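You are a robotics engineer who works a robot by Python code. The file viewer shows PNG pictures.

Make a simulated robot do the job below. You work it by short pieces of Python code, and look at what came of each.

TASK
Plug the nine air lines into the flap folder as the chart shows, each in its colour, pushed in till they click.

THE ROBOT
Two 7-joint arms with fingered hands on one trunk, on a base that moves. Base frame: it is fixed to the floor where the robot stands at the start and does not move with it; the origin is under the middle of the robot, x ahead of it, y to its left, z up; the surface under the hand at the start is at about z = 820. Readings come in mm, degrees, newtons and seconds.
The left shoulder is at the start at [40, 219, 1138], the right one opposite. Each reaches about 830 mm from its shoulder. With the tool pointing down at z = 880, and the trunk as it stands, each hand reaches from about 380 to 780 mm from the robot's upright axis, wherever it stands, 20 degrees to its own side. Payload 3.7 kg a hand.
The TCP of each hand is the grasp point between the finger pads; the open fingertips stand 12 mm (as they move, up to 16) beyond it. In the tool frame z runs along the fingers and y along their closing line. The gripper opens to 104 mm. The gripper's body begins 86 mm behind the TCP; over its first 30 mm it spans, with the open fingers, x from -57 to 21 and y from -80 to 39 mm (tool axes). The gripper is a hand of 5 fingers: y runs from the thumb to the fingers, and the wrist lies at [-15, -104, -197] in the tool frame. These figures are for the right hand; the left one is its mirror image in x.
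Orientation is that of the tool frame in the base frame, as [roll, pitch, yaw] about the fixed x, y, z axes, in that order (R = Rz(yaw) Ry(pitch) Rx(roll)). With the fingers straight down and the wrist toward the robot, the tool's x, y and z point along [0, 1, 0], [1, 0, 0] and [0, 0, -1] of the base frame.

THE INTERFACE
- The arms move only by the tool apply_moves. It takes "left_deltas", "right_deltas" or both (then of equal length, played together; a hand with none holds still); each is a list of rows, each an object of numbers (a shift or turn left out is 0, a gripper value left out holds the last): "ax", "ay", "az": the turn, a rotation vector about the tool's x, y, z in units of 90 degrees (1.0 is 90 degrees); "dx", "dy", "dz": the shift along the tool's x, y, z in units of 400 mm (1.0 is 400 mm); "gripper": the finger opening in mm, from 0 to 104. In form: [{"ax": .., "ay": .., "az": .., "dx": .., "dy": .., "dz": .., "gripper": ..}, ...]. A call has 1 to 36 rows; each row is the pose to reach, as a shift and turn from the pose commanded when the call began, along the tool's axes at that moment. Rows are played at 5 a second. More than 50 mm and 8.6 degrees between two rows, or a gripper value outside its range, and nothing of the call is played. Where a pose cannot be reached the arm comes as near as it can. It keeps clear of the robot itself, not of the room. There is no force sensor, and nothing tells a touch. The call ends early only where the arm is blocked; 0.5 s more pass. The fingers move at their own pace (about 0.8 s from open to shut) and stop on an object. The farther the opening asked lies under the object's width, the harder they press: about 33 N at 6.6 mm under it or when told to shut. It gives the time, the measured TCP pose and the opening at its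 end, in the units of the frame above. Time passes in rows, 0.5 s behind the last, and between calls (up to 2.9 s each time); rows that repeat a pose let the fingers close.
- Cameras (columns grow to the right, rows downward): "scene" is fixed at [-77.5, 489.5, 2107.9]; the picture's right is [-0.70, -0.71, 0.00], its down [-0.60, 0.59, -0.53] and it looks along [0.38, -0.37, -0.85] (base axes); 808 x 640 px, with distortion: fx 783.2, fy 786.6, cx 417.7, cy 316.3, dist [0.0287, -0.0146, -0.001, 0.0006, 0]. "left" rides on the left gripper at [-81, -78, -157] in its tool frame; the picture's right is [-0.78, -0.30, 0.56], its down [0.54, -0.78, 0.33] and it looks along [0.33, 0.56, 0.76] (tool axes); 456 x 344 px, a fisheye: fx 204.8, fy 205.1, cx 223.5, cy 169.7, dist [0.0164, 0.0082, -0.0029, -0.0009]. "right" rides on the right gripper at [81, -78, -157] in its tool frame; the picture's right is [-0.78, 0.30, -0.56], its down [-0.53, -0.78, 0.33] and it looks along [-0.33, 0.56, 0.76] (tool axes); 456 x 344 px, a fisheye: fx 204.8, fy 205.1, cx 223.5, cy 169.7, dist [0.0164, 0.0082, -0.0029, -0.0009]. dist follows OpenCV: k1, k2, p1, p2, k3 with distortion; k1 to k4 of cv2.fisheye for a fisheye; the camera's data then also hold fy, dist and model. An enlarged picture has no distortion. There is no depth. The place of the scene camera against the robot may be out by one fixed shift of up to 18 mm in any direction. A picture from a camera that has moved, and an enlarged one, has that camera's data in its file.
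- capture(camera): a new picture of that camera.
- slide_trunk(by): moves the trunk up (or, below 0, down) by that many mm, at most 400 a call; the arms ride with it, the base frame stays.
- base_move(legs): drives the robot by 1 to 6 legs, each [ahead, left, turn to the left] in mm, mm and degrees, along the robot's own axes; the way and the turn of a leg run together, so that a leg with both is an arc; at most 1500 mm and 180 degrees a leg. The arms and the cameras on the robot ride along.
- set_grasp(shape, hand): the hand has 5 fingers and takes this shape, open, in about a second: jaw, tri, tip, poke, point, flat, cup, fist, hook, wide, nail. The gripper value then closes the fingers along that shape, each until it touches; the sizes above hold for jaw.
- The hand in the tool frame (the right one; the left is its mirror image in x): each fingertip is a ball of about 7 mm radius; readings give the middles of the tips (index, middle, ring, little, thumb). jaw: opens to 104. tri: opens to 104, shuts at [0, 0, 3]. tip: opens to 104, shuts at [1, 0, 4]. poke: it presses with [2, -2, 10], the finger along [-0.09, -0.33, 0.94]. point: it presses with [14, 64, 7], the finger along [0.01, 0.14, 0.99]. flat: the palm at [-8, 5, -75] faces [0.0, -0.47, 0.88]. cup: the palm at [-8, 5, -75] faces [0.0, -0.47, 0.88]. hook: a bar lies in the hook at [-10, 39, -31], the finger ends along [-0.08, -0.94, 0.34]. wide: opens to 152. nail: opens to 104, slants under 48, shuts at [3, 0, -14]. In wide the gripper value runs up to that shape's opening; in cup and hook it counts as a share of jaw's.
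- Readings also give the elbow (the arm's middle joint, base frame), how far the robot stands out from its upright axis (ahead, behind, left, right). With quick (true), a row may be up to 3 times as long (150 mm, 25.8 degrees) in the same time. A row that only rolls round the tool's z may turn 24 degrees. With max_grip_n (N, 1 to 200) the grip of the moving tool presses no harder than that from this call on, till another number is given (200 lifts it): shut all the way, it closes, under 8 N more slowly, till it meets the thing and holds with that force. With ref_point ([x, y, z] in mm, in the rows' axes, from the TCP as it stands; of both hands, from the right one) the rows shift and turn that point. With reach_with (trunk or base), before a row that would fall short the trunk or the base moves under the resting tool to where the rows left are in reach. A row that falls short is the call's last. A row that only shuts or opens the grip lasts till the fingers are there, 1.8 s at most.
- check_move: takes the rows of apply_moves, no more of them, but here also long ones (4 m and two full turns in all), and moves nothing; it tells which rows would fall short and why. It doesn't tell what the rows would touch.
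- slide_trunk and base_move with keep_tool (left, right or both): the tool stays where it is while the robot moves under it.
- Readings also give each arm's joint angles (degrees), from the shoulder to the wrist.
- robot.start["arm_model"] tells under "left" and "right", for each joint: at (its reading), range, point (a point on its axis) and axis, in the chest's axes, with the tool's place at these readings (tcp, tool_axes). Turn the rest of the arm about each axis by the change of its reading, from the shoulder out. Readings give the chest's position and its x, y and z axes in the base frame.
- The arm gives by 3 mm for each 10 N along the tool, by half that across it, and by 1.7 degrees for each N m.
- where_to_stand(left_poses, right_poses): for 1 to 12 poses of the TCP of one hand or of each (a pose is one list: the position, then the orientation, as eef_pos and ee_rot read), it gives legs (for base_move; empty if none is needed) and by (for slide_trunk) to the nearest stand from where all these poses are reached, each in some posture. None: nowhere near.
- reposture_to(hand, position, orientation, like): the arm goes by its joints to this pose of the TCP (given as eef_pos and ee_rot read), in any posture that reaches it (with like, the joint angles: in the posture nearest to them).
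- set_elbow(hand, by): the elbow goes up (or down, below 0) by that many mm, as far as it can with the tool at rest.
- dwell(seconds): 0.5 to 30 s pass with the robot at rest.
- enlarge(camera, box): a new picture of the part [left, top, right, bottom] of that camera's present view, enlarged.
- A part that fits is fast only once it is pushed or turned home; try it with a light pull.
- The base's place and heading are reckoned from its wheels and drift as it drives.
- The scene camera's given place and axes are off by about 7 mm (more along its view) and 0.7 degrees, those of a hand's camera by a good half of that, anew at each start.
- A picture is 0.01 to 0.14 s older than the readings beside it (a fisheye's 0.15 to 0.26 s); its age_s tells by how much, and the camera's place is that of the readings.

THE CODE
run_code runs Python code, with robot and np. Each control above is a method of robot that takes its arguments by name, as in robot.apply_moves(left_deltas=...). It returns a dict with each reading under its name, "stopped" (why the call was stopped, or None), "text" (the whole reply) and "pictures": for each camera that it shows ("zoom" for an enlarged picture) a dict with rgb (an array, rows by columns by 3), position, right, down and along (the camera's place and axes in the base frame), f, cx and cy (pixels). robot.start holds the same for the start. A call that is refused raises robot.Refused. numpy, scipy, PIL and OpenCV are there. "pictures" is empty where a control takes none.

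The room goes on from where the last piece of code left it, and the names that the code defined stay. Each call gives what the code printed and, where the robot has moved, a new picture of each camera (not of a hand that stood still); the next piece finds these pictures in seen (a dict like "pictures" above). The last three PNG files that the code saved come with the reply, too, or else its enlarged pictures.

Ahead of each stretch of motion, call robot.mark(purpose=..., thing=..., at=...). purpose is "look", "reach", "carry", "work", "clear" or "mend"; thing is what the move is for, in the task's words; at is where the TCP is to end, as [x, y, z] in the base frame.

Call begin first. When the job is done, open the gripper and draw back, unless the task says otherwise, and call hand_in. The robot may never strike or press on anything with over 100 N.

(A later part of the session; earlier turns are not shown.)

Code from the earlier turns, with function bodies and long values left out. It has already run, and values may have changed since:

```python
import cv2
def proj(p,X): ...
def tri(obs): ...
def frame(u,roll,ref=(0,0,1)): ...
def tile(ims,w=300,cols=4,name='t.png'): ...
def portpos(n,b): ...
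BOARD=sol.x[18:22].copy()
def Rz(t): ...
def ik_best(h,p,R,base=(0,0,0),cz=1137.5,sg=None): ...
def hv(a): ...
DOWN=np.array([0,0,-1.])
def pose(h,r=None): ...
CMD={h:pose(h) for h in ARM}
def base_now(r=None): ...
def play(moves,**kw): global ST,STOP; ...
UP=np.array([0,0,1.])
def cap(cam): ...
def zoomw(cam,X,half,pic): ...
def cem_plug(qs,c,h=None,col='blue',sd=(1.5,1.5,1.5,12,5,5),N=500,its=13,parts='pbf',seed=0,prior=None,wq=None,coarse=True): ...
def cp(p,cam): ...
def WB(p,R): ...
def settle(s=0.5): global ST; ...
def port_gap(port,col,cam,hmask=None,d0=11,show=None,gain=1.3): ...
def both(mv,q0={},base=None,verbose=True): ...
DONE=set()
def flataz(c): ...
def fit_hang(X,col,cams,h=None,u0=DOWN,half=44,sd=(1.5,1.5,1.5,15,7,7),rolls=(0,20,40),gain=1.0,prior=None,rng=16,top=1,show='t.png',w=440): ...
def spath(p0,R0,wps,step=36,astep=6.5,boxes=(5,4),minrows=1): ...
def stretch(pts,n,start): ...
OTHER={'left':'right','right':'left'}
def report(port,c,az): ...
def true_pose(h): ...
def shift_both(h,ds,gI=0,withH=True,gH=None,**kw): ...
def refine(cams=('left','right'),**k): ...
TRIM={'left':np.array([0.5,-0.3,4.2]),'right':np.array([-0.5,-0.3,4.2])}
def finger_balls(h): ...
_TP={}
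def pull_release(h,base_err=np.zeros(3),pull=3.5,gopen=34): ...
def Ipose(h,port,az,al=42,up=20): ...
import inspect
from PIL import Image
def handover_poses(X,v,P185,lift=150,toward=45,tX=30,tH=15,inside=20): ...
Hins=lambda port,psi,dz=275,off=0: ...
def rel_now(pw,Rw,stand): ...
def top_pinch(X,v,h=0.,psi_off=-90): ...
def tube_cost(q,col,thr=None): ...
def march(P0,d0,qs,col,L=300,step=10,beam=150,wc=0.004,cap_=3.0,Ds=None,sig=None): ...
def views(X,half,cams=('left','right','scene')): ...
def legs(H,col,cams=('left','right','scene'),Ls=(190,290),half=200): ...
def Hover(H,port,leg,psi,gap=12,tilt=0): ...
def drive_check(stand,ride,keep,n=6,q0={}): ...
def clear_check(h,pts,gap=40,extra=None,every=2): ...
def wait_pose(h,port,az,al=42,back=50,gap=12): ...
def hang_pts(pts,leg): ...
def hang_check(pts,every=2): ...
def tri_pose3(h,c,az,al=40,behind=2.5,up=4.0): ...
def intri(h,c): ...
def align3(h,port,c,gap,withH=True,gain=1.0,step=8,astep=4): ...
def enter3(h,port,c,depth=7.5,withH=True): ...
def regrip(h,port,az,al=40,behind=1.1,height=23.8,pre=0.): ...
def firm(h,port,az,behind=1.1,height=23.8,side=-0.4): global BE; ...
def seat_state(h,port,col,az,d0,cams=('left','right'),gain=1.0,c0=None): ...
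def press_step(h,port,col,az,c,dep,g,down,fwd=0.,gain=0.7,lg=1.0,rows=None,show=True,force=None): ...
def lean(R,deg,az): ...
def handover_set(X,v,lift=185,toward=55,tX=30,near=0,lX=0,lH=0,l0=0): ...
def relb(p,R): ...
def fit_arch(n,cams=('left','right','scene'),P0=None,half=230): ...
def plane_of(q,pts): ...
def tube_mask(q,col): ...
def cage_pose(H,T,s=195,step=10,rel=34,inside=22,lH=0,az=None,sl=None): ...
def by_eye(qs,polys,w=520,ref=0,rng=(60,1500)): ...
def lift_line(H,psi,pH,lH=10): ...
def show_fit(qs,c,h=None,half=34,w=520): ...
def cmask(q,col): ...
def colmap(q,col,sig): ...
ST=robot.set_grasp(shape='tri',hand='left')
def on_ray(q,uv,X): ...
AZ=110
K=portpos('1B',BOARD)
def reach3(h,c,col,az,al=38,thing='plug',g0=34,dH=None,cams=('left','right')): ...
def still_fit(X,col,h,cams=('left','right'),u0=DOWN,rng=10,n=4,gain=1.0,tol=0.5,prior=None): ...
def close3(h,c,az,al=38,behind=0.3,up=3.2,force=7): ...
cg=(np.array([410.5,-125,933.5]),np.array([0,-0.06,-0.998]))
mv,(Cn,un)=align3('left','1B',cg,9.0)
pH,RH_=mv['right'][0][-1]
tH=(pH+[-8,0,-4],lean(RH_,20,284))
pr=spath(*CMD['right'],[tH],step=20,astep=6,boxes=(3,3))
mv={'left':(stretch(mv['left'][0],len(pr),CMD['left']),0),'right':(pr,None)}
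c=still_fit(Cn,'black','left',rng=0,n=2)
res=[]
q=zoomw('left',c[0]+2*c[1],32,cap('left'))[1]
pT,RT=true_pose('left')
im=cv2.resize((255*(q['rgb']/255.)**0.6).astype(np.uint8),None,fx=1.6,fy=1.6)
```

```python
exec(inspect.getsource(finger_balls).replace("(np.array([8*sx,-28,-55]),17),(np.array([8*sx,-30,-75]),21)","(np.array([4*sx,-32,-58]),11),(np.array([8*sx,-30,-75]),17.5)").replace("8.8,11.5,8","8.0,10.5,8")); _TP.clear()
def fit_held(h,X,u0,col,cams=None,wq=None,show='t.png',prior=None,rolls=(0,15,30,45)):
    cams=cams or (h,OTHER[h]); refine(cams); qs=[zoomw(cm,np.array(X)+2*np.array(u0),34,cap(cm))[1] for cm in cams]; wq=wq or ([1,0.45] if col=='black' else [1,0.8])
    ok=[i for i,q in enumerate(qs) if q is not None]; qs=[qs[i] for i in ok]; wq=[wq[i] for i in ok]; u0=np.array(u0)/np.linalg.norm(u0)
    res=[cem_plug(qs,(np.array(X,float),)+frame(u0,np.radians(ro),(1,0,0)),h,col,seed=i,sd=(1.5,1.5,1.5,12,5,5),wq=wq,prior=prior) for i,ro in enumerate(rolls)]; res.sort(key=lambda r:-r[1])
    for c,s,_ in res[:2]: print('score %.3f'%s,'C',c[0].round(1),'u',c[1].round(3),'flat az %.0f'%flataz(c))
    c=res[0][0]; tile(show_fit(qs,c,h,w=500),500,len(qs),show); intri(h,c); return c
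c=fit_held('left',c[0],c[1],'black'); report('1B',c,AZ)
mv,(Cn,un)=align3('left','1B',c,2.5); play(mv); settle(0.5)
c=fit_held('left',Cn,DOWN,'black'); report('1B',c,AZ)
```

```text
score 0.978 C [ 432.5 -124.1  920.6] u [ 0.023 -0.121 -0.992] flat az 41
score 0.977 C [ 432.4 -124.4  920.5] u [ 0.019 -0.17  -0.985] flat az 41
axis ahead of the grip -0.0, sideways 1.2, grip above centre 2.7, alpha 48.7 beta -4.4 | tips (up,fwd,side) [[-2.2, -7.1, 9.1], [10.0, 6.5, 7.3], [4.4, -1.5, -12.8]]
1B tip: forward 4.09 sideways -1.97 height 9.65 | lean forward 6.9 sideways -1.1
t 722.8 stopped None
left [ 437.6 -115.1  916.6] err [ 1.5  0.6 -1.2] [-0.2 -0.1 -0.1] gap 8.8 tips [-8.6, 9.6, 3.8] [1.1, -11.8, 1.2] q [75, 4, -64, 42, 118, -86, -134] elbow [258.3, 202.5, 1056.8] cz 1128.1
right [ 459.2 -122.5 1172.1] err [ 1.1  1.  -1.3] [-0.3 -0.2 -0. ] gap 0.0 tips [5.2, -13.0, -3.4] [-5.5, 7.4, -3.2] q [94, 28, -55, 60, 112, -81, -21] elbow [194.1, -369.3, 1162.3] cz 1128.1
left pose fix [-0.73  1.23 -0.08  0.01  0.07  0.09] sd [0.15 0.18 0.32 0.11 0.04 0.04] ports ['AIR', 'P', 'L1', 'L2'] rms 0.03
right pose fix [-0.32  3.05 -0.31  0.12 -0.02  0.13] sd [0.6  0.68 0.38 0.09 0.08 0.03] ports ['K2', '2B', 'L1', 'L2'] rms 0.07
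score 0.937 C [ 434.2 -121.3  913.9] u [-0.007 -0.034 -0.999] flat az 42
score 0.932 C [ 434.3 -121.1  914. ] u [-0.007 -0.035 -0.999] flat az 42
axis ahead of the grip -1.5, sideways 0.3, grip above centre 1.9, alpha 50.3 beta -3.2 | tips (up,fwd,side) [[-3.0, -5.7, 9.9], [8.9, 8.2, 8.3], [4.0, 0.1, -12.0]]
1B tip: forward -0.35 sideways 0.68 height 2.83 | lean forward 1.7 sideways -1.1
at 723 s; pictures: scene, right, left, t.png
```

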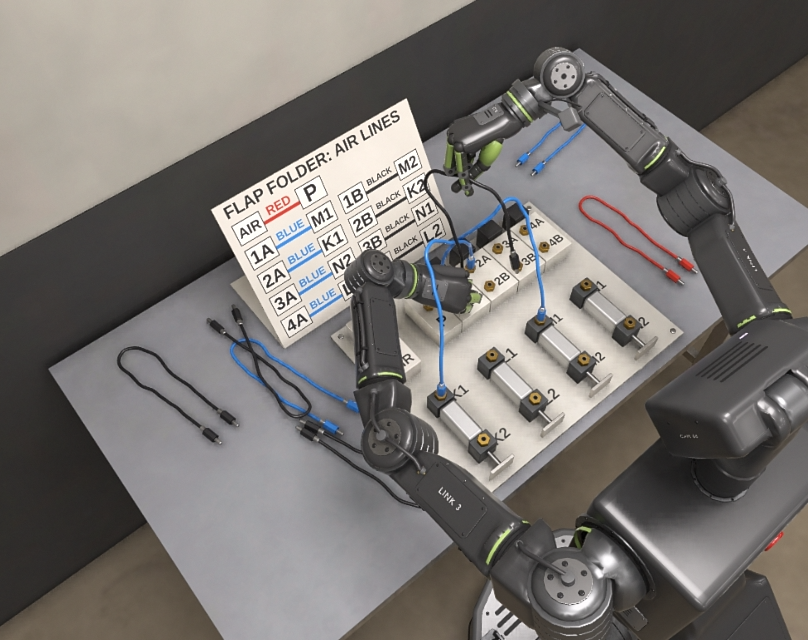

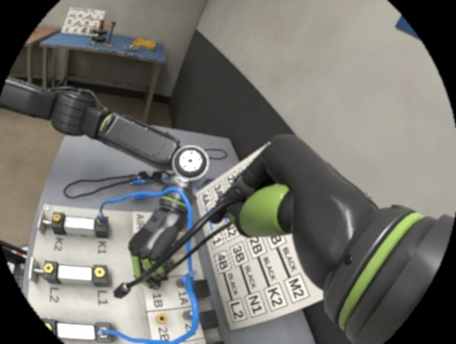

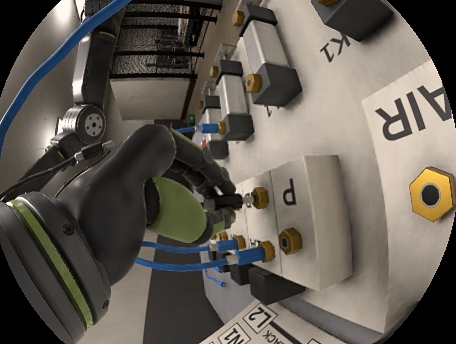

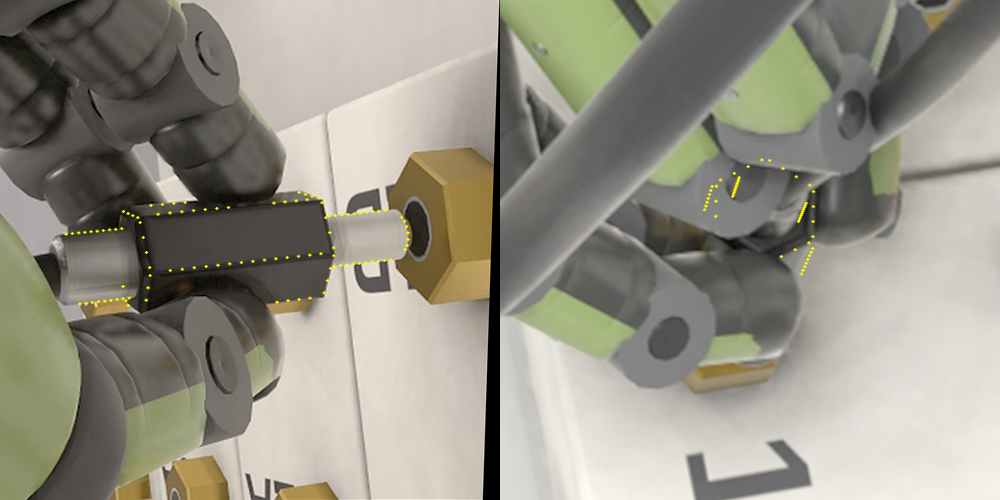

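```python
def seat_state(h,port,col,az,d0,cams=None,gain=1.0,c0=None):
    K=portpos(port,BOARD); cams=cams or (h,OTHER[h]); refine(cams)
    pri=lambda Cc,Rr:0.03*(((Cc+(27-d0*0.55)*Rr[:,:,0])[:,:2]-K[:2])**2).sum(1)/0.6**2
    qs=[zoomw(c,K+UP*(27-d0),34,cap(c))[1] for c in cams]; wq=[w for w,q in zip([1,0.4 if col=='black' else 0.8,0.4],qs) if q is not None]; qs=[q for q in qs if q is not None]
    st=[(ro,d,DOWN) for ro,d in((0,d0),(15,d0-2),(30,min(d0+2,13.9)),(45,d0))]
    if d0<10: st+=[(ro,d0,DOWN+0.08*hv(a)) for ro,a in((0,az),(30,az),(15,az+180),(45,az+180))]
    res=[cem_plug(qs,(K-UP*d*0.55-u/np.linalg.norm(u)*(27-d*0.45),)+frame(u/np.linalg.norm(u),np.radians(ro),(1,0,0)),h,col,seed=i,sd=(2,.8,.8,12,3,3),prior=pri,wq=wq) for i,(ro,d,u) in enumerate(st)]
    res.sort(key=lambda r:-r[1]); c,s,_=res[0]; D=-hv(az); S=np.cross(UP,D); dep=-(c[0]+27*c[1]-K)[2]
    pt,Rt=true_pose(h); g=pt+Rt@TRIM[h]-K
    print('%s depth %.1f lean fwd %.1f side %.1f flat az %.0f score %.2f | grip fwd %.1f side %.1f up %.1f | t %.1f'%(port,dep,np.degrees(c[1]@D),np.degrees(c[1]@S),flataz(c),s,g@D,g@S,g[2],ST['time']),'alt',[(round(r[1],2),round(np.degrees(r[0][1]@D))) for r in res[1:4]])
    return c,dep,g,show_fit(qs,c,h,w=500)
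BE=pose('left')[0]-CMD['left'][0]
enter3('left','1B',c,depth=8.0); settle(0.5)
c,dep,g,ims=seat_state('left','1B','black',AZ,7); intri('left',c); tile(ims,500,2); print('lag',(pose('left')[0]-CMD['left'][0]-BE).round(1))
```

```text
t 724.8 stopped None
left [ 436.7 -115.3  911.8] err [1.3 2.  4.8] [-0.6 -0.2 -0.1] gap 8.9 tips [-8.6, 9.6, 3.8] [1.9, -11.6, 1.6] q [74, 4, -64, 43, 117, -86, -135] elbow [256.7, 204.8, 1051.6] cz 1129.0
right [ 457.4 -123.5 1163.5] err [0.  1.6 1. ] [-0.2 -0.2  0. ] gap 0.0 tips [5.2, -13.0, -3.4] [-5.5, 7.4, -3.2] q [93, 29, -55, 61, 112, -80, -22] elbow [190.2, -375.8, 1153.7] cz 1129.0
left pose fix [-0.65  1.03 -0.15  0.02  0.    0.03] sd [0.15 0.16 0.32 0.11 0.04 0.04] ports ['AIR', 'P', 'L1', 'L2'] rms 0.02
right pose fix [-0.49  2.48 -0.89  0.   -0.04  0.04] sd [0.61 0.63 0.37 0.08 0.08 0.03] ports ['K2', '2B', 'L1', 'L2'] rms 0.11
1B depth 1.0 lean fwd 0.6 side -0.2 flat az 42 score 0.97 | grip fwd 0.5 side 0.2 up 26.5 | t 725.4 alt [(0.96, 0), (0.96, 1), (0.96, 1)]
axis ahead of the grip -1.0, sideways 0.4, grip above centre 0.5, alpha 48.8 beta -4.2 | tips (up,fwd,side) [[-4.4, -6.2, 9.9], [7.8, 7.5, 8.1], [2.6, 0.3, -11.9]]
lag [0.2 1.6 6.3]
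at 726 s; pictures: scene, right, left, t.png
```

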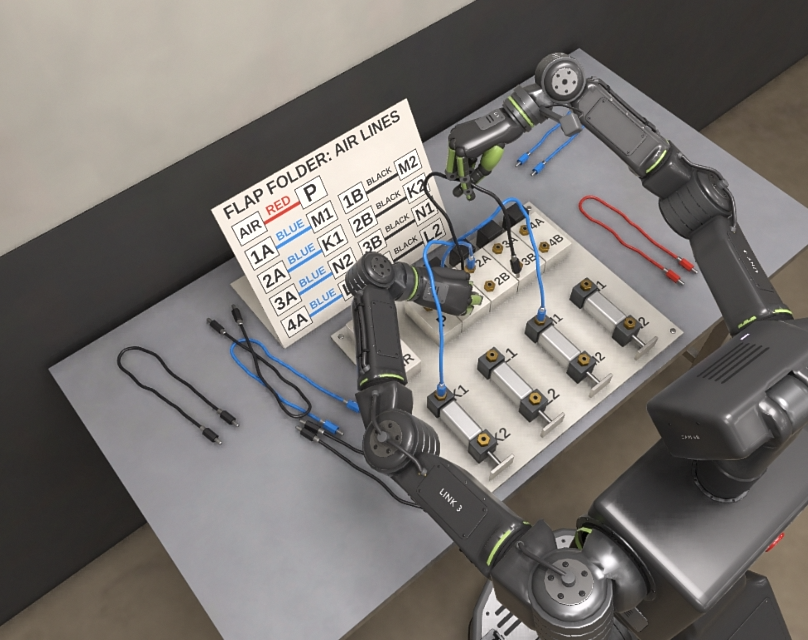

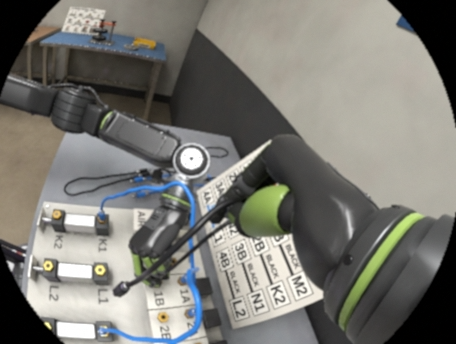

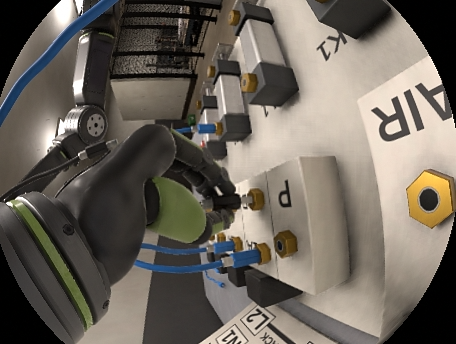

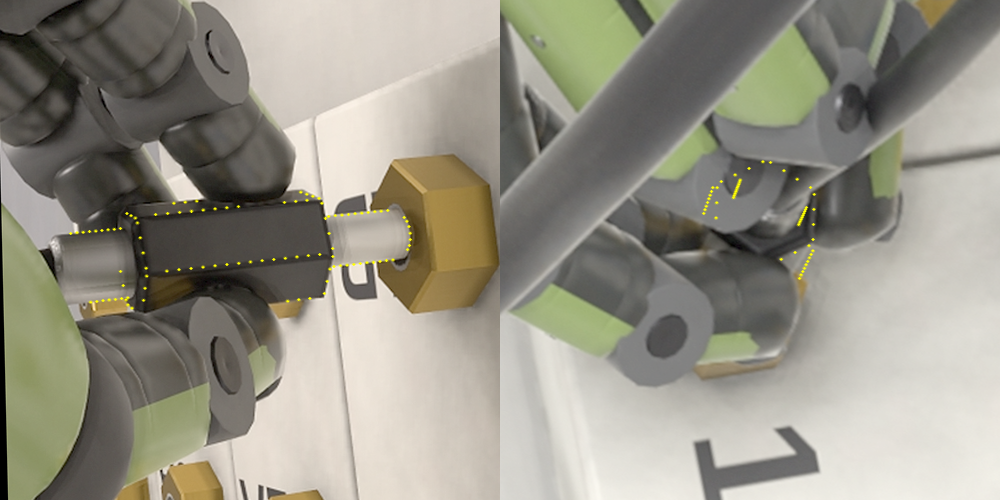

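```python
c=fit_held('left',c[0],c[1],'black',cams=('left',),show='a.png'); report('1B',c,AZ)
def rim_view(h,port,half=13,c=None):
    K=portpos(port,BOARD); q=zoomw(h,K+UP*3,half,cap(h))[1]; k=800/q['rgb'].shape[1]; im=cv2.resize((255*(q['rgb']/255.)**0.7).astype(np.uint8),None,fx=k,fy=k,interpolation=cv2.INTER_CUBIC)
    for r_,col_ in((3.75,(0,255,0)),):
        for a in range(0,360,15): cv2.circle(im,tuple(((proj(q,K+r_*hv(a))[0]+.5)*k).astype(int)),2,col_,-1)
    return im
Image.fromarray(rim_view('left','1B')).save('t.png')
```

```text
score 1.152 C [ 433.  -123.2  909.9] u [ 0.     0.005 -1.   ] flat az 41
score 1.152 C [ 433.  -123.2  909.9] u [-0.     0.005 -1.   ] flat az 41
axis ahead of the grip -0.3, sideways 0.8, grip above centre 0.7, alpha 47.9 beta -4.5 | tips (up,fwd,side) [[-4.3, -6.7, 9.5], [8.1, 6.8, 7.6], [2.7, -0.4, -12.3]]
1B tip: forward 0.06 sideways -0.55 height -1.17 | lean forward -0.3 sideways 0.1
at 726 s; pictures: a.png, t.png
```

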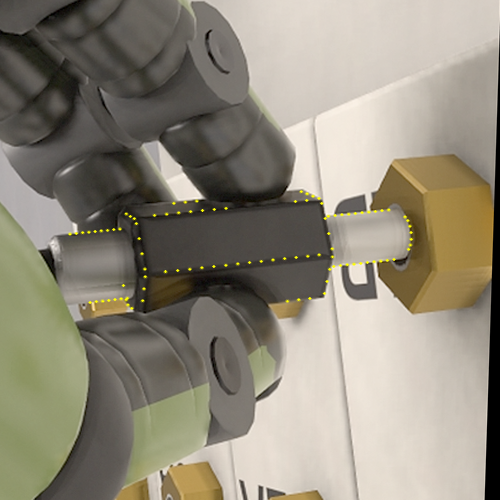

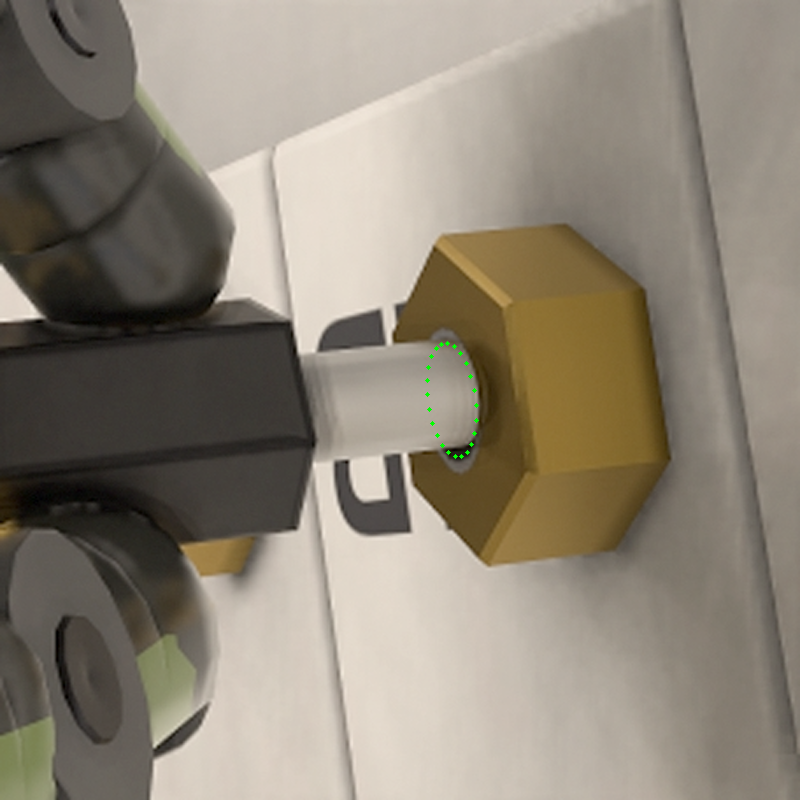

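```python
D=-hv(AZ); S_=np.cross(UP,D); o=S_*0.6+D*0.4
ds=[UP*5.0+o*0.5,UP*4.8+o+D*0.8,UP*4.4+o+S_*0.8,UP*3.8+o-D*0.5,UP*2.5+o,o-UP*0.5]
robot.mark(purpose='mend',thing='black plug into 1B',at=(CMD['left'][0]+ds[-1]).tolist())
shift_both('left',ds,None,False); settle(0.5)
c,dep,g,ims=seat_state('left','1B','black',AZ,6); intri('left',c); tile(ims,500,2); print('lag',(pose('left')[0]-CMD['left'][0]-BE).round(1))
```

```text
t 727.3 stopped None
left [ 436.6 -115.8  912.3] err [0.5 1.7 5.8] [-0.4 -0.1 -0. ] gap 9.0 tips [-8.6, 9.6, 3.8] [1.9, -11.6, 1.6] q [74, 4, -64, 42, 117, -86, -135] elbow [252.2, 202.4, 1050.8] cz 1128.9
left pose fix [-0.48  0.81  0.05 -0.01  0.02  0.14] sd [0.15 0.16 0.32 0.11 0.04 0.04] ports ['AIR', 'P', 'L1', 'L2'] rms 0.03
right pose fix [-0.46  2.46 -0.96  0.   -0.05  0.03] sd [0.61 0.63 0.37 0.08 0.08 0.03] ports ['K2', '2B', 'L1', 'L2'] rms 0.1
1B depth 1.0 lean fwd -1.3 side 0.6 flat az 42 score 1.01 | grip fwd 1.6 side 0.1 up 26.1 | t 727.8 alt [(1.0, -1), (1.0, -1), (1.0, -1)]
axis ahead of the grip -1.2, sideways 0.5, grip above centre 0.2, alpha 46.9 beta -4.9 | tips (up,fwd,side) [[-4.9, -5.7, 9.9], [7.8, 7.5, 7.9], [2.0, 0.5, -12.0]]
lag [-0.8  1.3  7.2]
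at 728 s; pictures: scene, t.png
```

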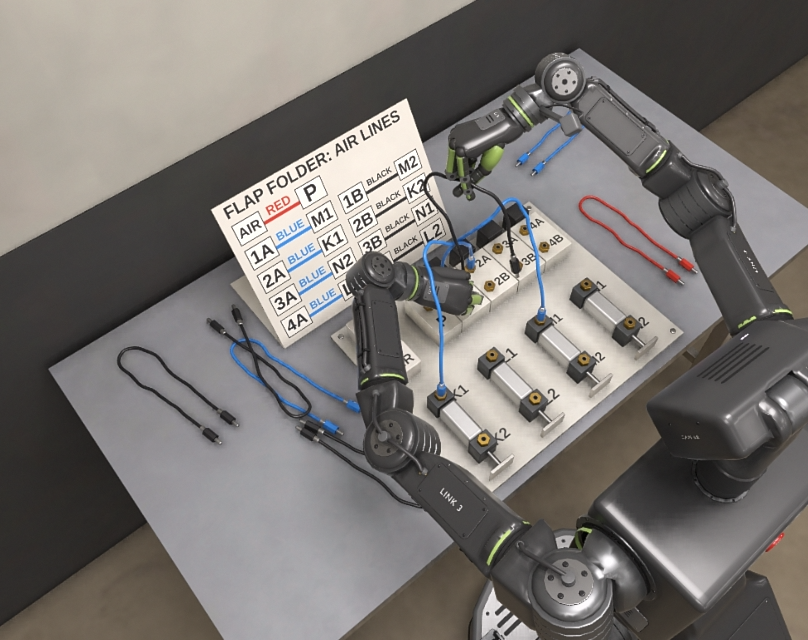

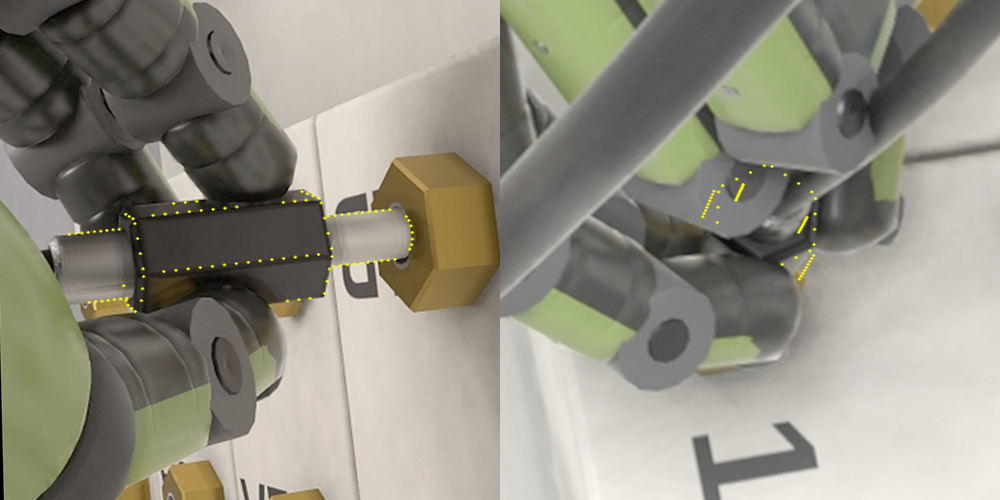

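```python
for hh in(0.,-0.4):
    pri=lambda Cc,Rr:0.05*(((Cc+27*Rr[:,:,0])[:,2]-K[2]-hh)/0.15)**2
    cc=fit_held('left',c[0]+hv(86)*2+UP*0.8,DOWN,'black',prior=pri,show='a.png'); report('1B',cc,AZ)
Image.fromarray(rim_view('left','1B',half=8)).save('t.png')
```

```text
score 0.930 C [ 433.5 -120.8  910.9] u [ 0.012  0.122 -0.992] flat az 41
score 0.926 C [ 433.5 -120.8  910.9] u [ 0.013  0.124 -0.992] flat az 41
axis ahead of the grip -3.5, sideways -0.6, grip above centre -0.3, alpha 41.9 beta -7.4 | tips (up,fwd,side) [[-5.4, -2.9, 11.3], [8.2, 9.2, 8.6], [1.0, 2.5, -10.9]]
1B tip: forward -4.87 sideways 2.13 height -0.01 | lean forward -6.3 sideways 3.1
score 0.938 C [ 433.4 -121.7  910.6] u [ 0.008  0.069 -0.998] flat az 41
score 0.932 C [ 433.4 -121.6  910.7] u [ 0.003  0.033 -0.999] flat az 41
axis ahead of the grip -2.7, sideways -0.2, grip above centre -0.2, alpha 44.7 beta -6.2 | tips (up,fwd,side) [[-5.3, -4.0, 10.7], [7.8, 8.7, 8.4], [1.4, 1.8, -11.3]]
1B tip: forward -2.77 sideways 1.13 height -0.40 | lean forward -3.6 sideways 1.8
at 728 s; pictures: a.png, t.png
```

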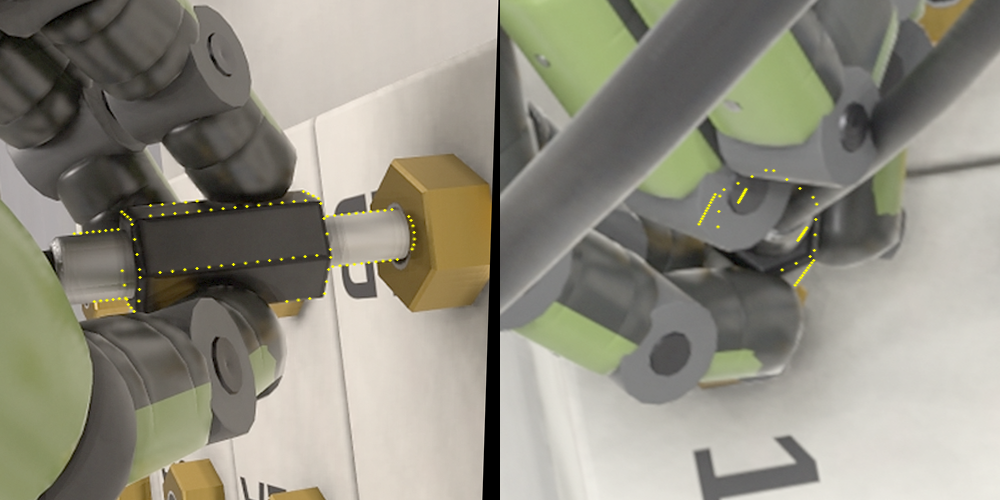

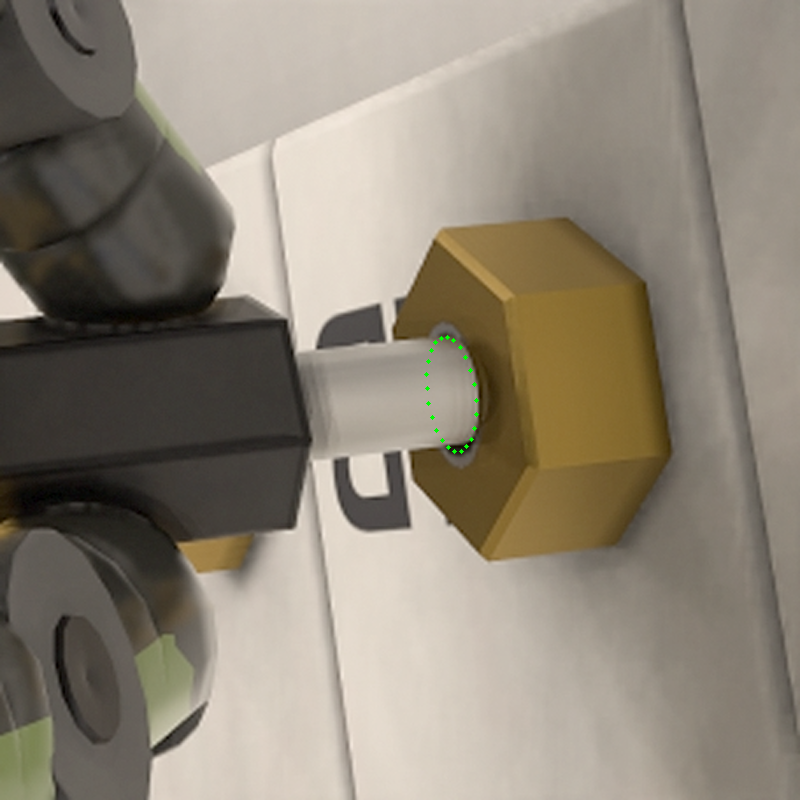

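```python
o=hv(266)*0.6+S_*0.1
ds=[UP*5.0,UP*8.5+o,UP*8.5+o,UP*7.0+o,UP*5.5+o+D*0.3,UP*4+o,UP*2.5+o]
shift_both('left',ds,None,False); settle(0.5)
c,dep,g,ims=seat_state('left','1B','black',AZ,4); intri('left',c); tile(ims+[rim_view('left','1B')],500,3); print('lag',(pose('left')[0]-CMD['left'][0]-BE).round(1))
```

```text
t 729.5 stopped None
left [ 437.3 -118.9  909.6] err [ 1.2 -0.9  0.6] [-0.3 -0.1  0. ] gap 8.9 tips [-8.6, 9.6, 3.8] [1.9, -11.6, 1.6] q [74, 4, -64, 42, 117, -86, -135] elbow [255.7, 199.2, 1053.0] cz 1129.7
left pose fix [-1.28  0.77 -0.73  0.04  0.06  0.1 ] sd [0.15 0.16 0.33 0.11 0.04 0.04] ports ['AIR', 'P', 'L1', 'L2'] rms 0.03
right pose fix [-0.49  2.56 -0.94  0.   -0.04  0.03] sd [0.61 0.63 0.37 0.09 0.08 0.03] ports ['K2', '2B', 'L1', 'L2'] rms 0.11
1B depth 4.5 lean fwd -4.8 side 1.5 flat az 41 score 0.90 | grip fwd 2.7 side 0.4 up 23.9 | t 730.1 alt [(0.89, -1), (0.89, -1), (0.88, -1)]
axis ahead of the grip -0.5, sideways 1.1, grip above centre 1.6, alpha 43.7 beta -5.9 | tips (up,fwd,side) [[-3.7, -6.1, 9.4], [9.6, 6.4, 7.1], [3.2, -0.4, -12.6]]
lag [-0.  -1.1  1.9]
at 730 s; pictures: scene, t.png
```

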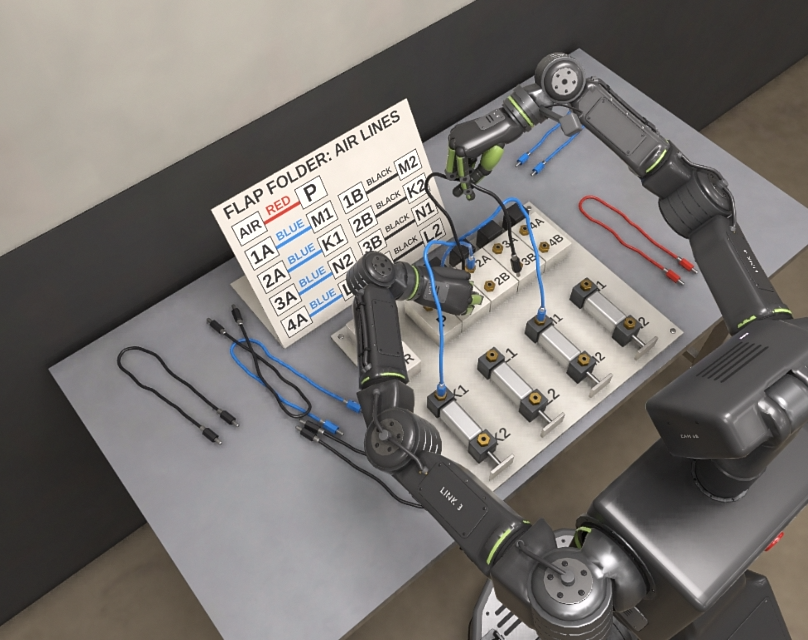

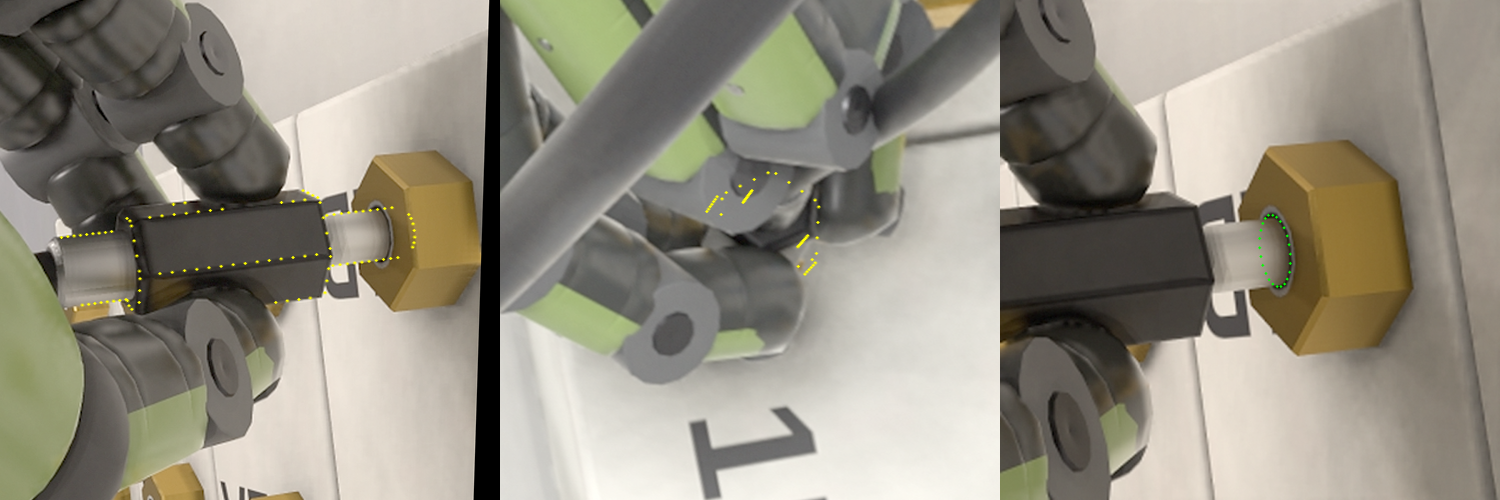

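```python
c,dep,g=press_step('left','1B','black',AZ,c,dep,g,9.0,fwd=0.0,gain=0.3,force=15)
```

```text
nudge [-0.   0.7  0. ] down 9.0
t 731.4 stopped None
left [ 435.2 -117.1  903.9] err [-0.9  0.2  3.9] [-0.5 -0.2 -0. ] gap 7.4 tips [-8.6, 9.6, 3.8] [3.1, -10.6, 2.8] q [73, 4, -63, 41, 116, -86, -136] elbow [254.4, 200.4, 1047.0] cz 1129.0
left pose fix [-1.09  0.4   0.02 -0.    0.    0.02] sd [0.15 0.15 0.31 0.11 0.04 0.04] ports ['AIR', 'P', 'L1', 'L2'] rms 0.03
right pose fix [-0.58  2.61 -0.87  0.   -0.03  0.04] sd [0.62 0.63 0.37 0.09 0.08 0.03] ports ['K2', '2B', 'L1', 'L2'] rms 0.11
1B depth 8.8 lean fwd 1.3 side 0.7 flat az 38 score 0.77 | grip fwd 1.8 side 0.2 up 18.2 | t 731.4 alt [(0.77, 2), (0.76, 2), (0.76, 2)]
lag [-2.1 -0.2  5.4]
axis ahead of the grip -2.4, sideways 0.6, grip above centre -0.0, alpha 49.5 beta -5.1 | tips (up,fwd,side) [[-4.7, -4.8, 9.8], [6.9, 7.9, 7.0], [1.8, 3.4, -11.1]]
at 732 s; pictures: scene, left, t.png
```

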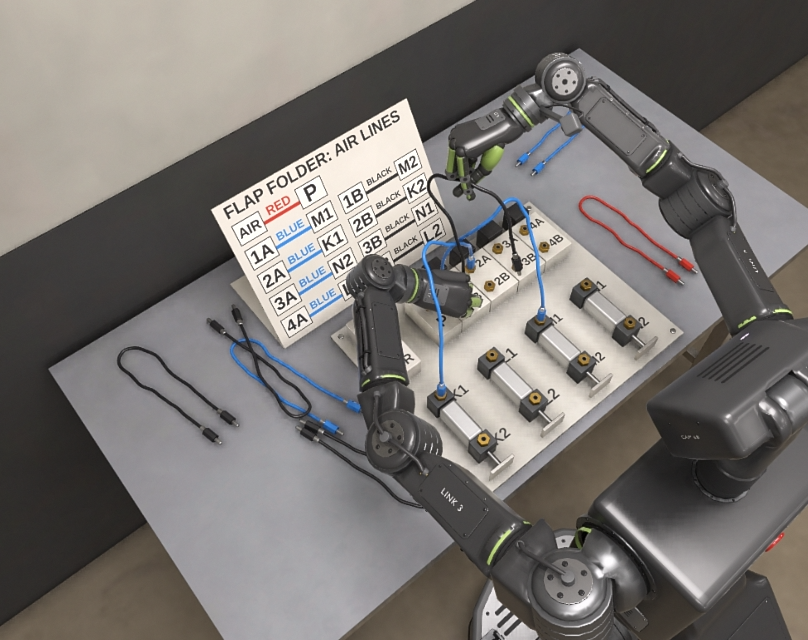

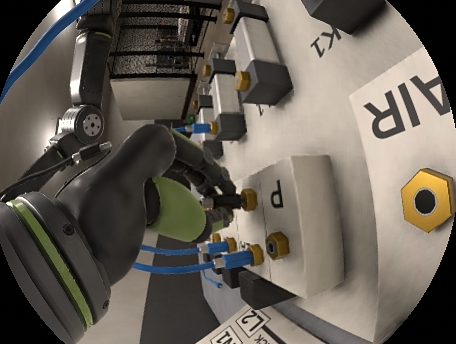

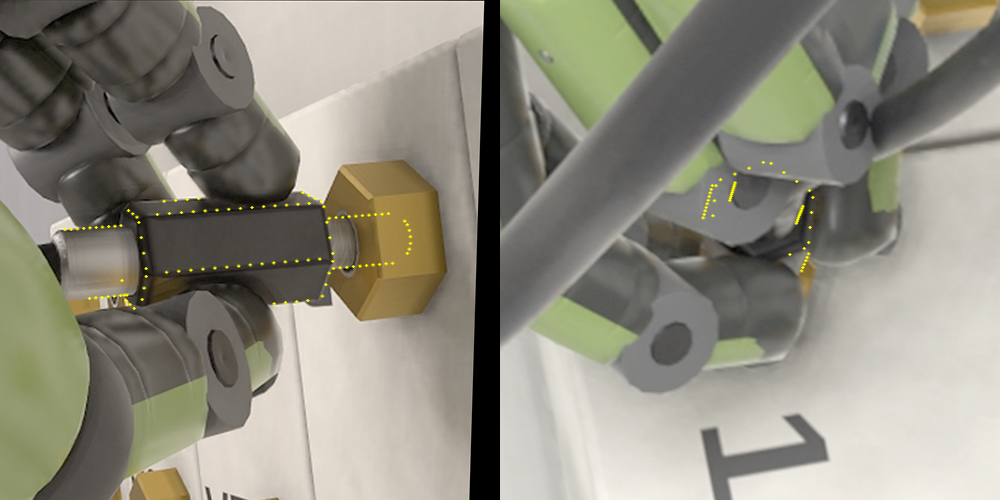

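```python
c,dep,g=press_step('left','1B','black',AZ,c,dep,g,8.0,fwd=0.6,gain=0.5,force=20)
```

```text
nudge [ 0.2 -0.2  0. ] down 8.0
t 732.8 stopped None
left [ 435.9 -118.1  897.5] err [-0.6 -0.   5.5] [-0.7  0.  -0.1] gap 6.0 tips [-8.6, 9.6, 3.8] [3.7, -10.1, 1.3] q [73, 3, -63, 40, 116, -86, -137] elbow [252.3, 195.5, 1044.2] cz 1128.7
left pose fix [-0.71  0.85 -0.96  0.04  0.02  0.12] sd [0.17 0.15 0.32 0.11 0.06 0.05] ports ['AIR', 'P', 'L1'] rms 0.04
right pose fix [-0.37  2.49 -0.93 -0.03 -0.04  0.02] sd [0.6  0.64 0.37 0.09 0.08 0.03] ports ['K2', '2B', 'L1', 'L2'] rms 0.12
1B depth 15.9 lean fwd 0.6 side 1.3 flat az 33 score 0.68 | grip fwd 2.3 side -0.0 up 11.8 | t 732.8 alt [(0.67, 1), (0.66, -3), (0.6, -1)]
lag [-1.8 -0.5  7. ]
axis ahead of the grip -2.6, sideways 0.4, grip above centre 0.7, alpha 48.8 beta -5.9 | tips (up,fwd,side) [[-3.9, -4.5, 10.0], [8.4, 8.3, 7.3], [4.0, 3.1, -10.6]]
at 733 s; pictures: scene, left, t.png
```

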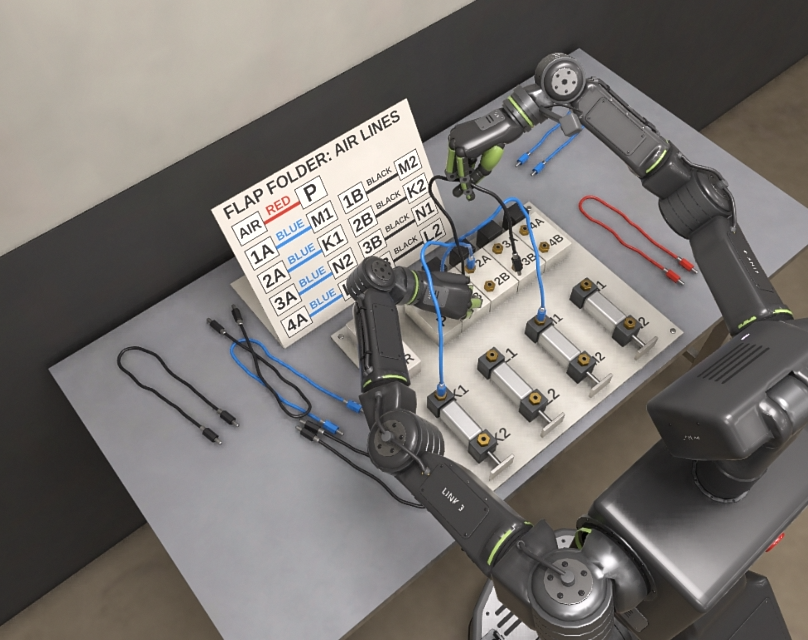

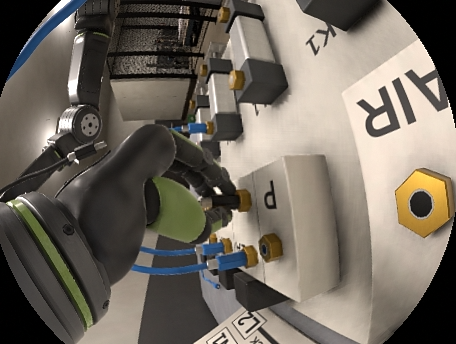

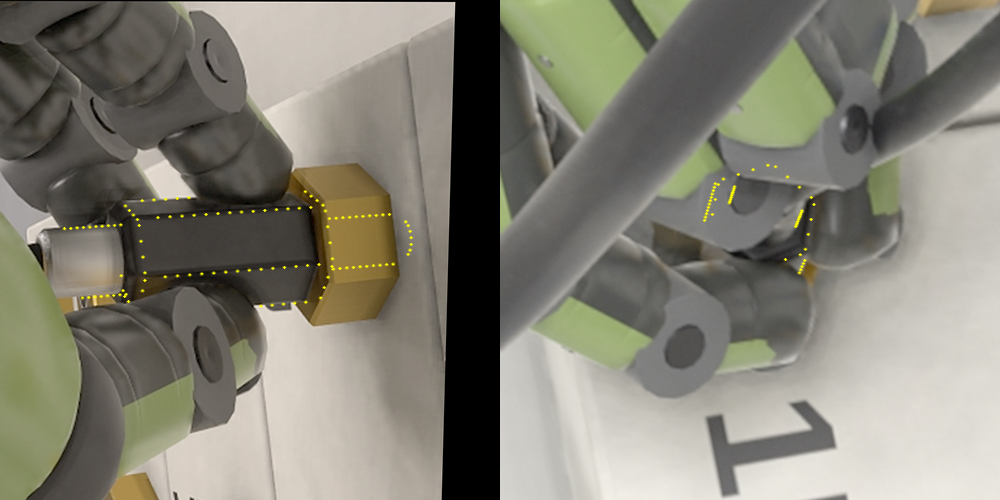

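```python
ims=[]; gap=port_gap('1B','black','left','left',d0=13,show=ims,gain=1.0)
if gap<0.5:
    pull_release('left',BE); settle(0.5); refine(('left',)); gap=port_gap('1B','black','left','left',d0=13,show=ims,gain=1.0)
    if gap<0.5: DONE.add('1B')
pt,Rt=true_pose('right'); qsn=cp(cap('scene'),'scene'); XS,r_=tri([(qsn,np.array([516,262.])),(cp(cap('right'),'right'),np.array([121,290.]))]); print(XS,r_)
cS,qs,i2=fit_hang(XS,'black',('right','scene'),show=None,rng=0,w=500,u0=np.array([-.25,-.1,-.95])); print(cS[0]-pt); tile(ims+i2,400,4); print(DONE)
```

```text
1B left barrel front over port -2.23 tilt [1.9 3.4] score 1.00 [np.float64(-2.2), np.float64(-2.1), np.float64(-2.0), np.float64(-1.5)]
t 734.5 stopped None
left [ 436.3 -117.5  901.3] err [1.6 1.1 0.3] [-0.3 -0.1 -0.1] gap 34.8 tips [-8.8, 24.9, 4.0] [-0.4, -26.7, 3.5] q [73, 4, -63, 42, 116, -86, -136] elbow [251.8, 201.9, 1045.6] cz 1129.5
left pose fix [-0.24  0.3  -1.01  0.05  0.03  0.08] sd [0.17 0.15 0.33 0.11 0.06 0.05] ports ['AIR', 'P', 'L1'] rms 0.03
1B left barrel front over port 1.12 tilt [-0.3  0.2] score 1.13 [np.float64(1.1), np.float64(1.2), np.float64(-0.7), np.float64(-0.3)]
[ 358.01451792 -166.87013607 1046.61446352] [0.7 0.7]
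score 1.024 C [ 359.3 -171.6 1040.9] u [-0.318 -0.042 -0.947] flat az 7 tip [ 350.7 -172.7 1015.4] coarse 0.00
score 1.024 C [ 359.3 -171.6 1041. ] u [-0.319 -0.041 -0.947] flat az 7 tip [ 350.7 -172.7 1015.4] coarse 0.00
[ -97.22904275  -41.2261388  -121.49579993]
{'2A', '1A', 'M1', 'K1'}
at 735 s; pictures: scene, left, t.png
```

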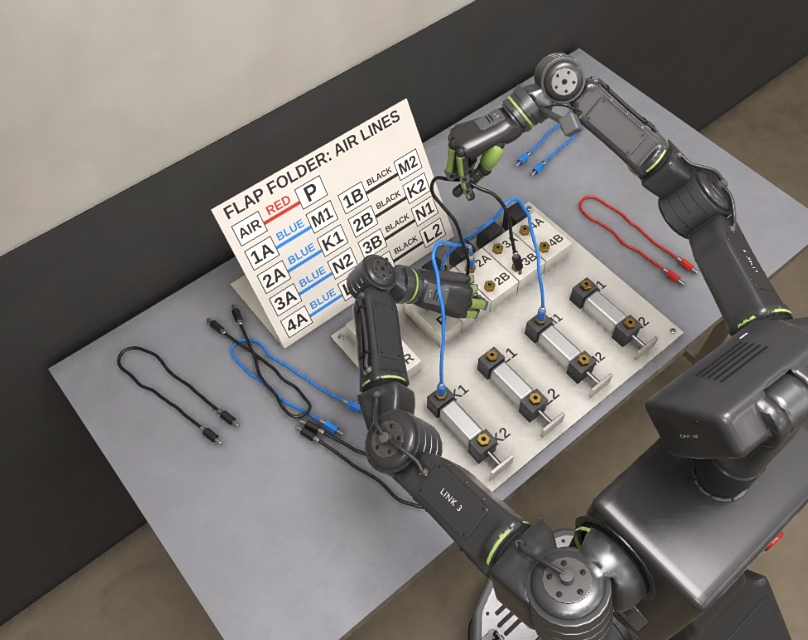

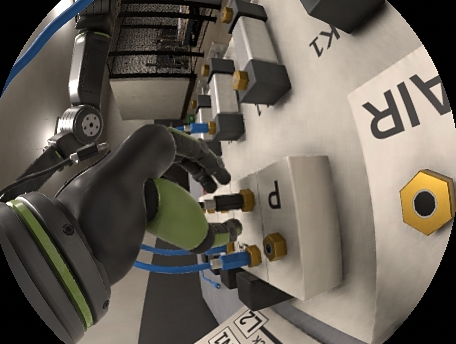

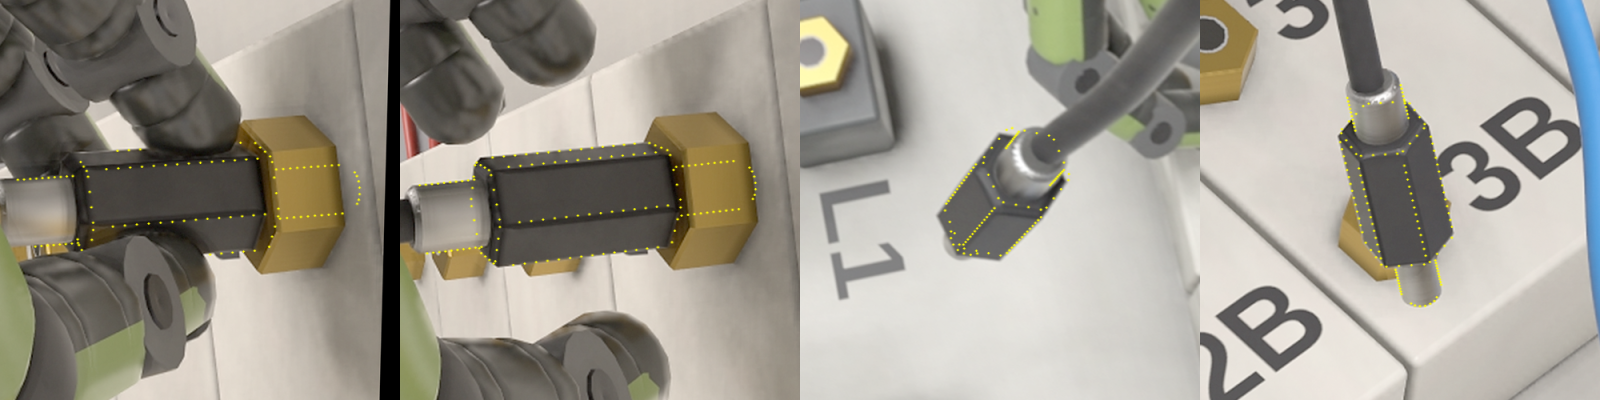

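```python
def upright(port,cam,sc=14):
    K=portpos(port,BOARD); q=zoomw(cam,K+UP*16,30,cap(cam))[1]
    if q is None: return None,None
    v=q['position']-K; v[2]=0; v/=np.linalg.norm(v); s=np.cross(UP,v)
    zz=np.arange(42,-12,-1/sc); xx=np.arange(-14,14,1/sc); P=K+zz[:,None,None]*UP+xx[None,:,None]*s
    uv=proj(q,P.reshape(-1,3)).reshape(len(zz),len(xx),2).astype(np.float32); im=cv2.remap(q['rgb'],uv[...,0],uv[...,1],cv2.INTER_CUBIC)
    # where the ferrule's near side meets the barrel, and its top, for a seated plug
    def app(z,r): X=K+UP*z+v*r; d=X-q['position']; return (q['position']+d*((K-q['position'])@v)/(d@v)-K)[2]
    prof=im[:,len(xx)//2-2*sc:len(xx)//2+2*sc].astype(float).mean((1,2))
    im=np.ascontiguousarray((255*(im/255.)**0.6).astype(np.uint8))
    for z,r in((0,7.0),(26,4.6),(36,4.0)):
        y=int((42-app(z,r))*sc); cv2.line(im,(0,y),(50,y),(255,255,0),1); cv2.line(im,(len(xx)-50,y),(len(xx),y),(255,255,0),1)
        for x in range(60,len(xx)-60,24): cv2.circle(im,(x,y),1,(255,255,0),-1)
    cv2.putText(im,port,(5,25),0,0.8,(255,255,255),2); return im,prof
tile([upright(p,'left')[0] for p in('1B','1A','2A','M1')],392,4)
```

```text
at 735 s; pictures: t.png
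```

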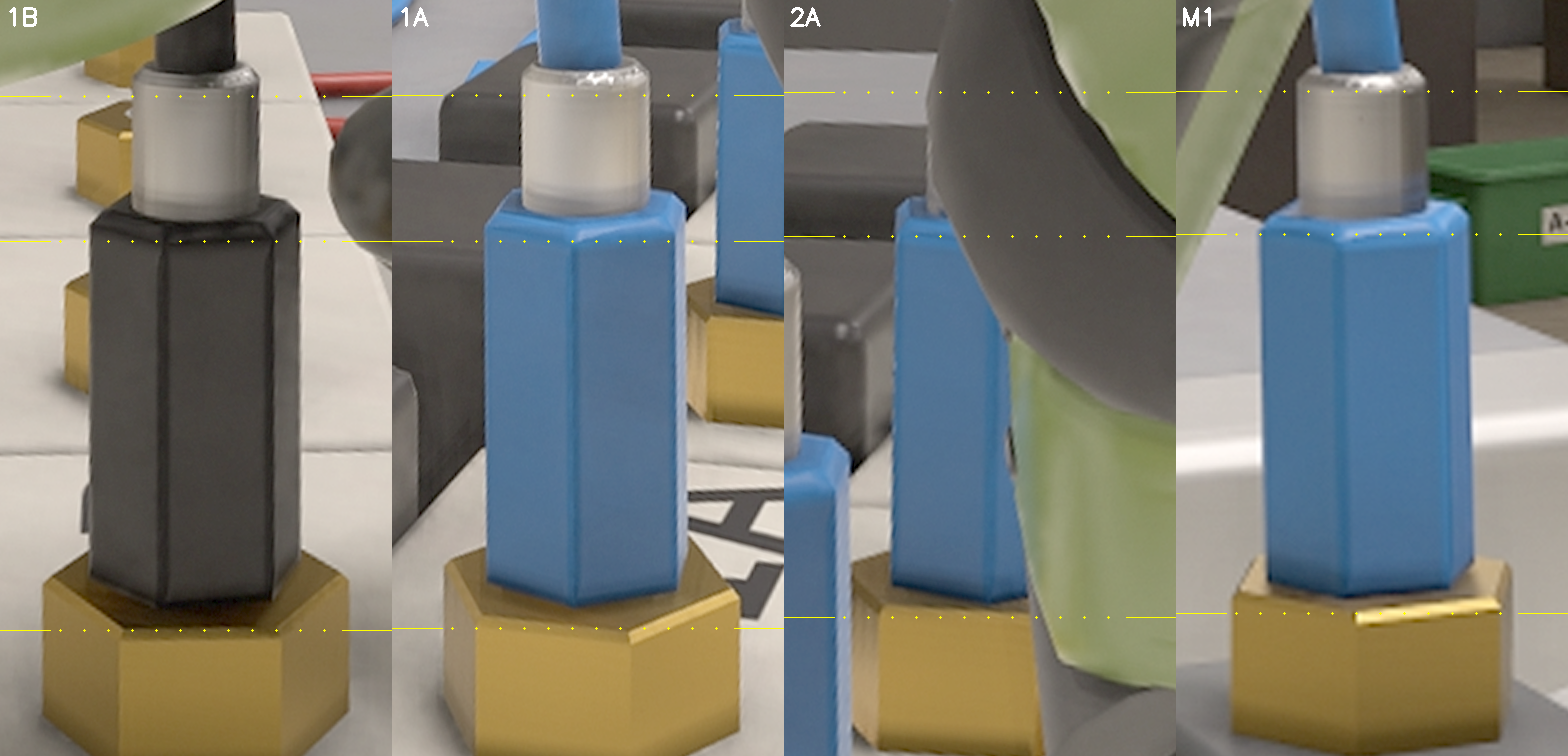

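```python
def seat_gap(port,cam,col,ims=None,sc=14):
    im,_=upright(port,cam,sc)
    if im is None: return None
    K=portpos(port,BOARD); q=cp(cap(cam),cam); v=q['position']-K; v[2]=0; v/=np.linalg.norm(v)
    def app(z,r): X=K+UP*z+v*r; d=X-q['position']; return (q['position']+d*((K-q['position'])@v)/(d@v)-K)[2]
    f=im[:,im.shape[1]//2-20:im.shape[1]//2+20].astype(float); f=np.median(f,axis=1)
    m=f.min(1) if col!='black' else f.mean(1); gr=-np.gradient(cv2.GaussianBlur(m[:,None],(0,0),2)[:,0]); a=42-np.arange(len(m))/sc-app(26,4.6)
    ok=(a>-1.5)&(a<9.5); i=np.argmax(np.where(ok,gr,-9)); gap=a[i]-1.6
    print(port,cam,'gap %.2f edge %.1f'%(gap,gr[i]))
    if ims is not None: ims.append(im)
    return gap
for p_,col in(('1B','black'),('1A','blue'),('M1','blue'),('K1','blue')): seat_gap(p_,'left',col)
DONE.add('1B')
K=portpos('M2',BOARD); offS=cS[0]-pt; print(K)
b=base_now()[0]
for az in(100,110,120,130,140,150): print(az,round(ik_best('left',*WB(*Ipose('left','M2',az,38)[1:]),b,sg=-1)[0]),end='; ')
for dps in(0,10,20):
    Q=Rz(np.radians(dps)); print(dps,round(ik_best('right',*WB(K+UP*43-Q@offS,Q@Rt),b,sg=-1)[0]),(K+UP*43-Q@offS).round(),np.linalg.norm(K+UP*43-Q@offS-portpos('1B',BOARD)-UP*36).round())
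```

```text
1B left gap -0.11 edge 12.0
1A left gap -1.23 edge 7.5
M1 left gap -1.55 edge 11.3
[ 201.15027993 -195.45178639  884.10949073]
100 39; 110 37; 120 30; 130 25; 140 21; 150 19; 0 32 [ 298. -154. 1049.] 189.0
10 36 [ 290. -138. 1049.] 193.0
20 39 [ 278. -123. 1049.] 201.0
at 735 s; pictures: 4870_zoom.png, 4873_zoom.png, 4876_zoom.png
```

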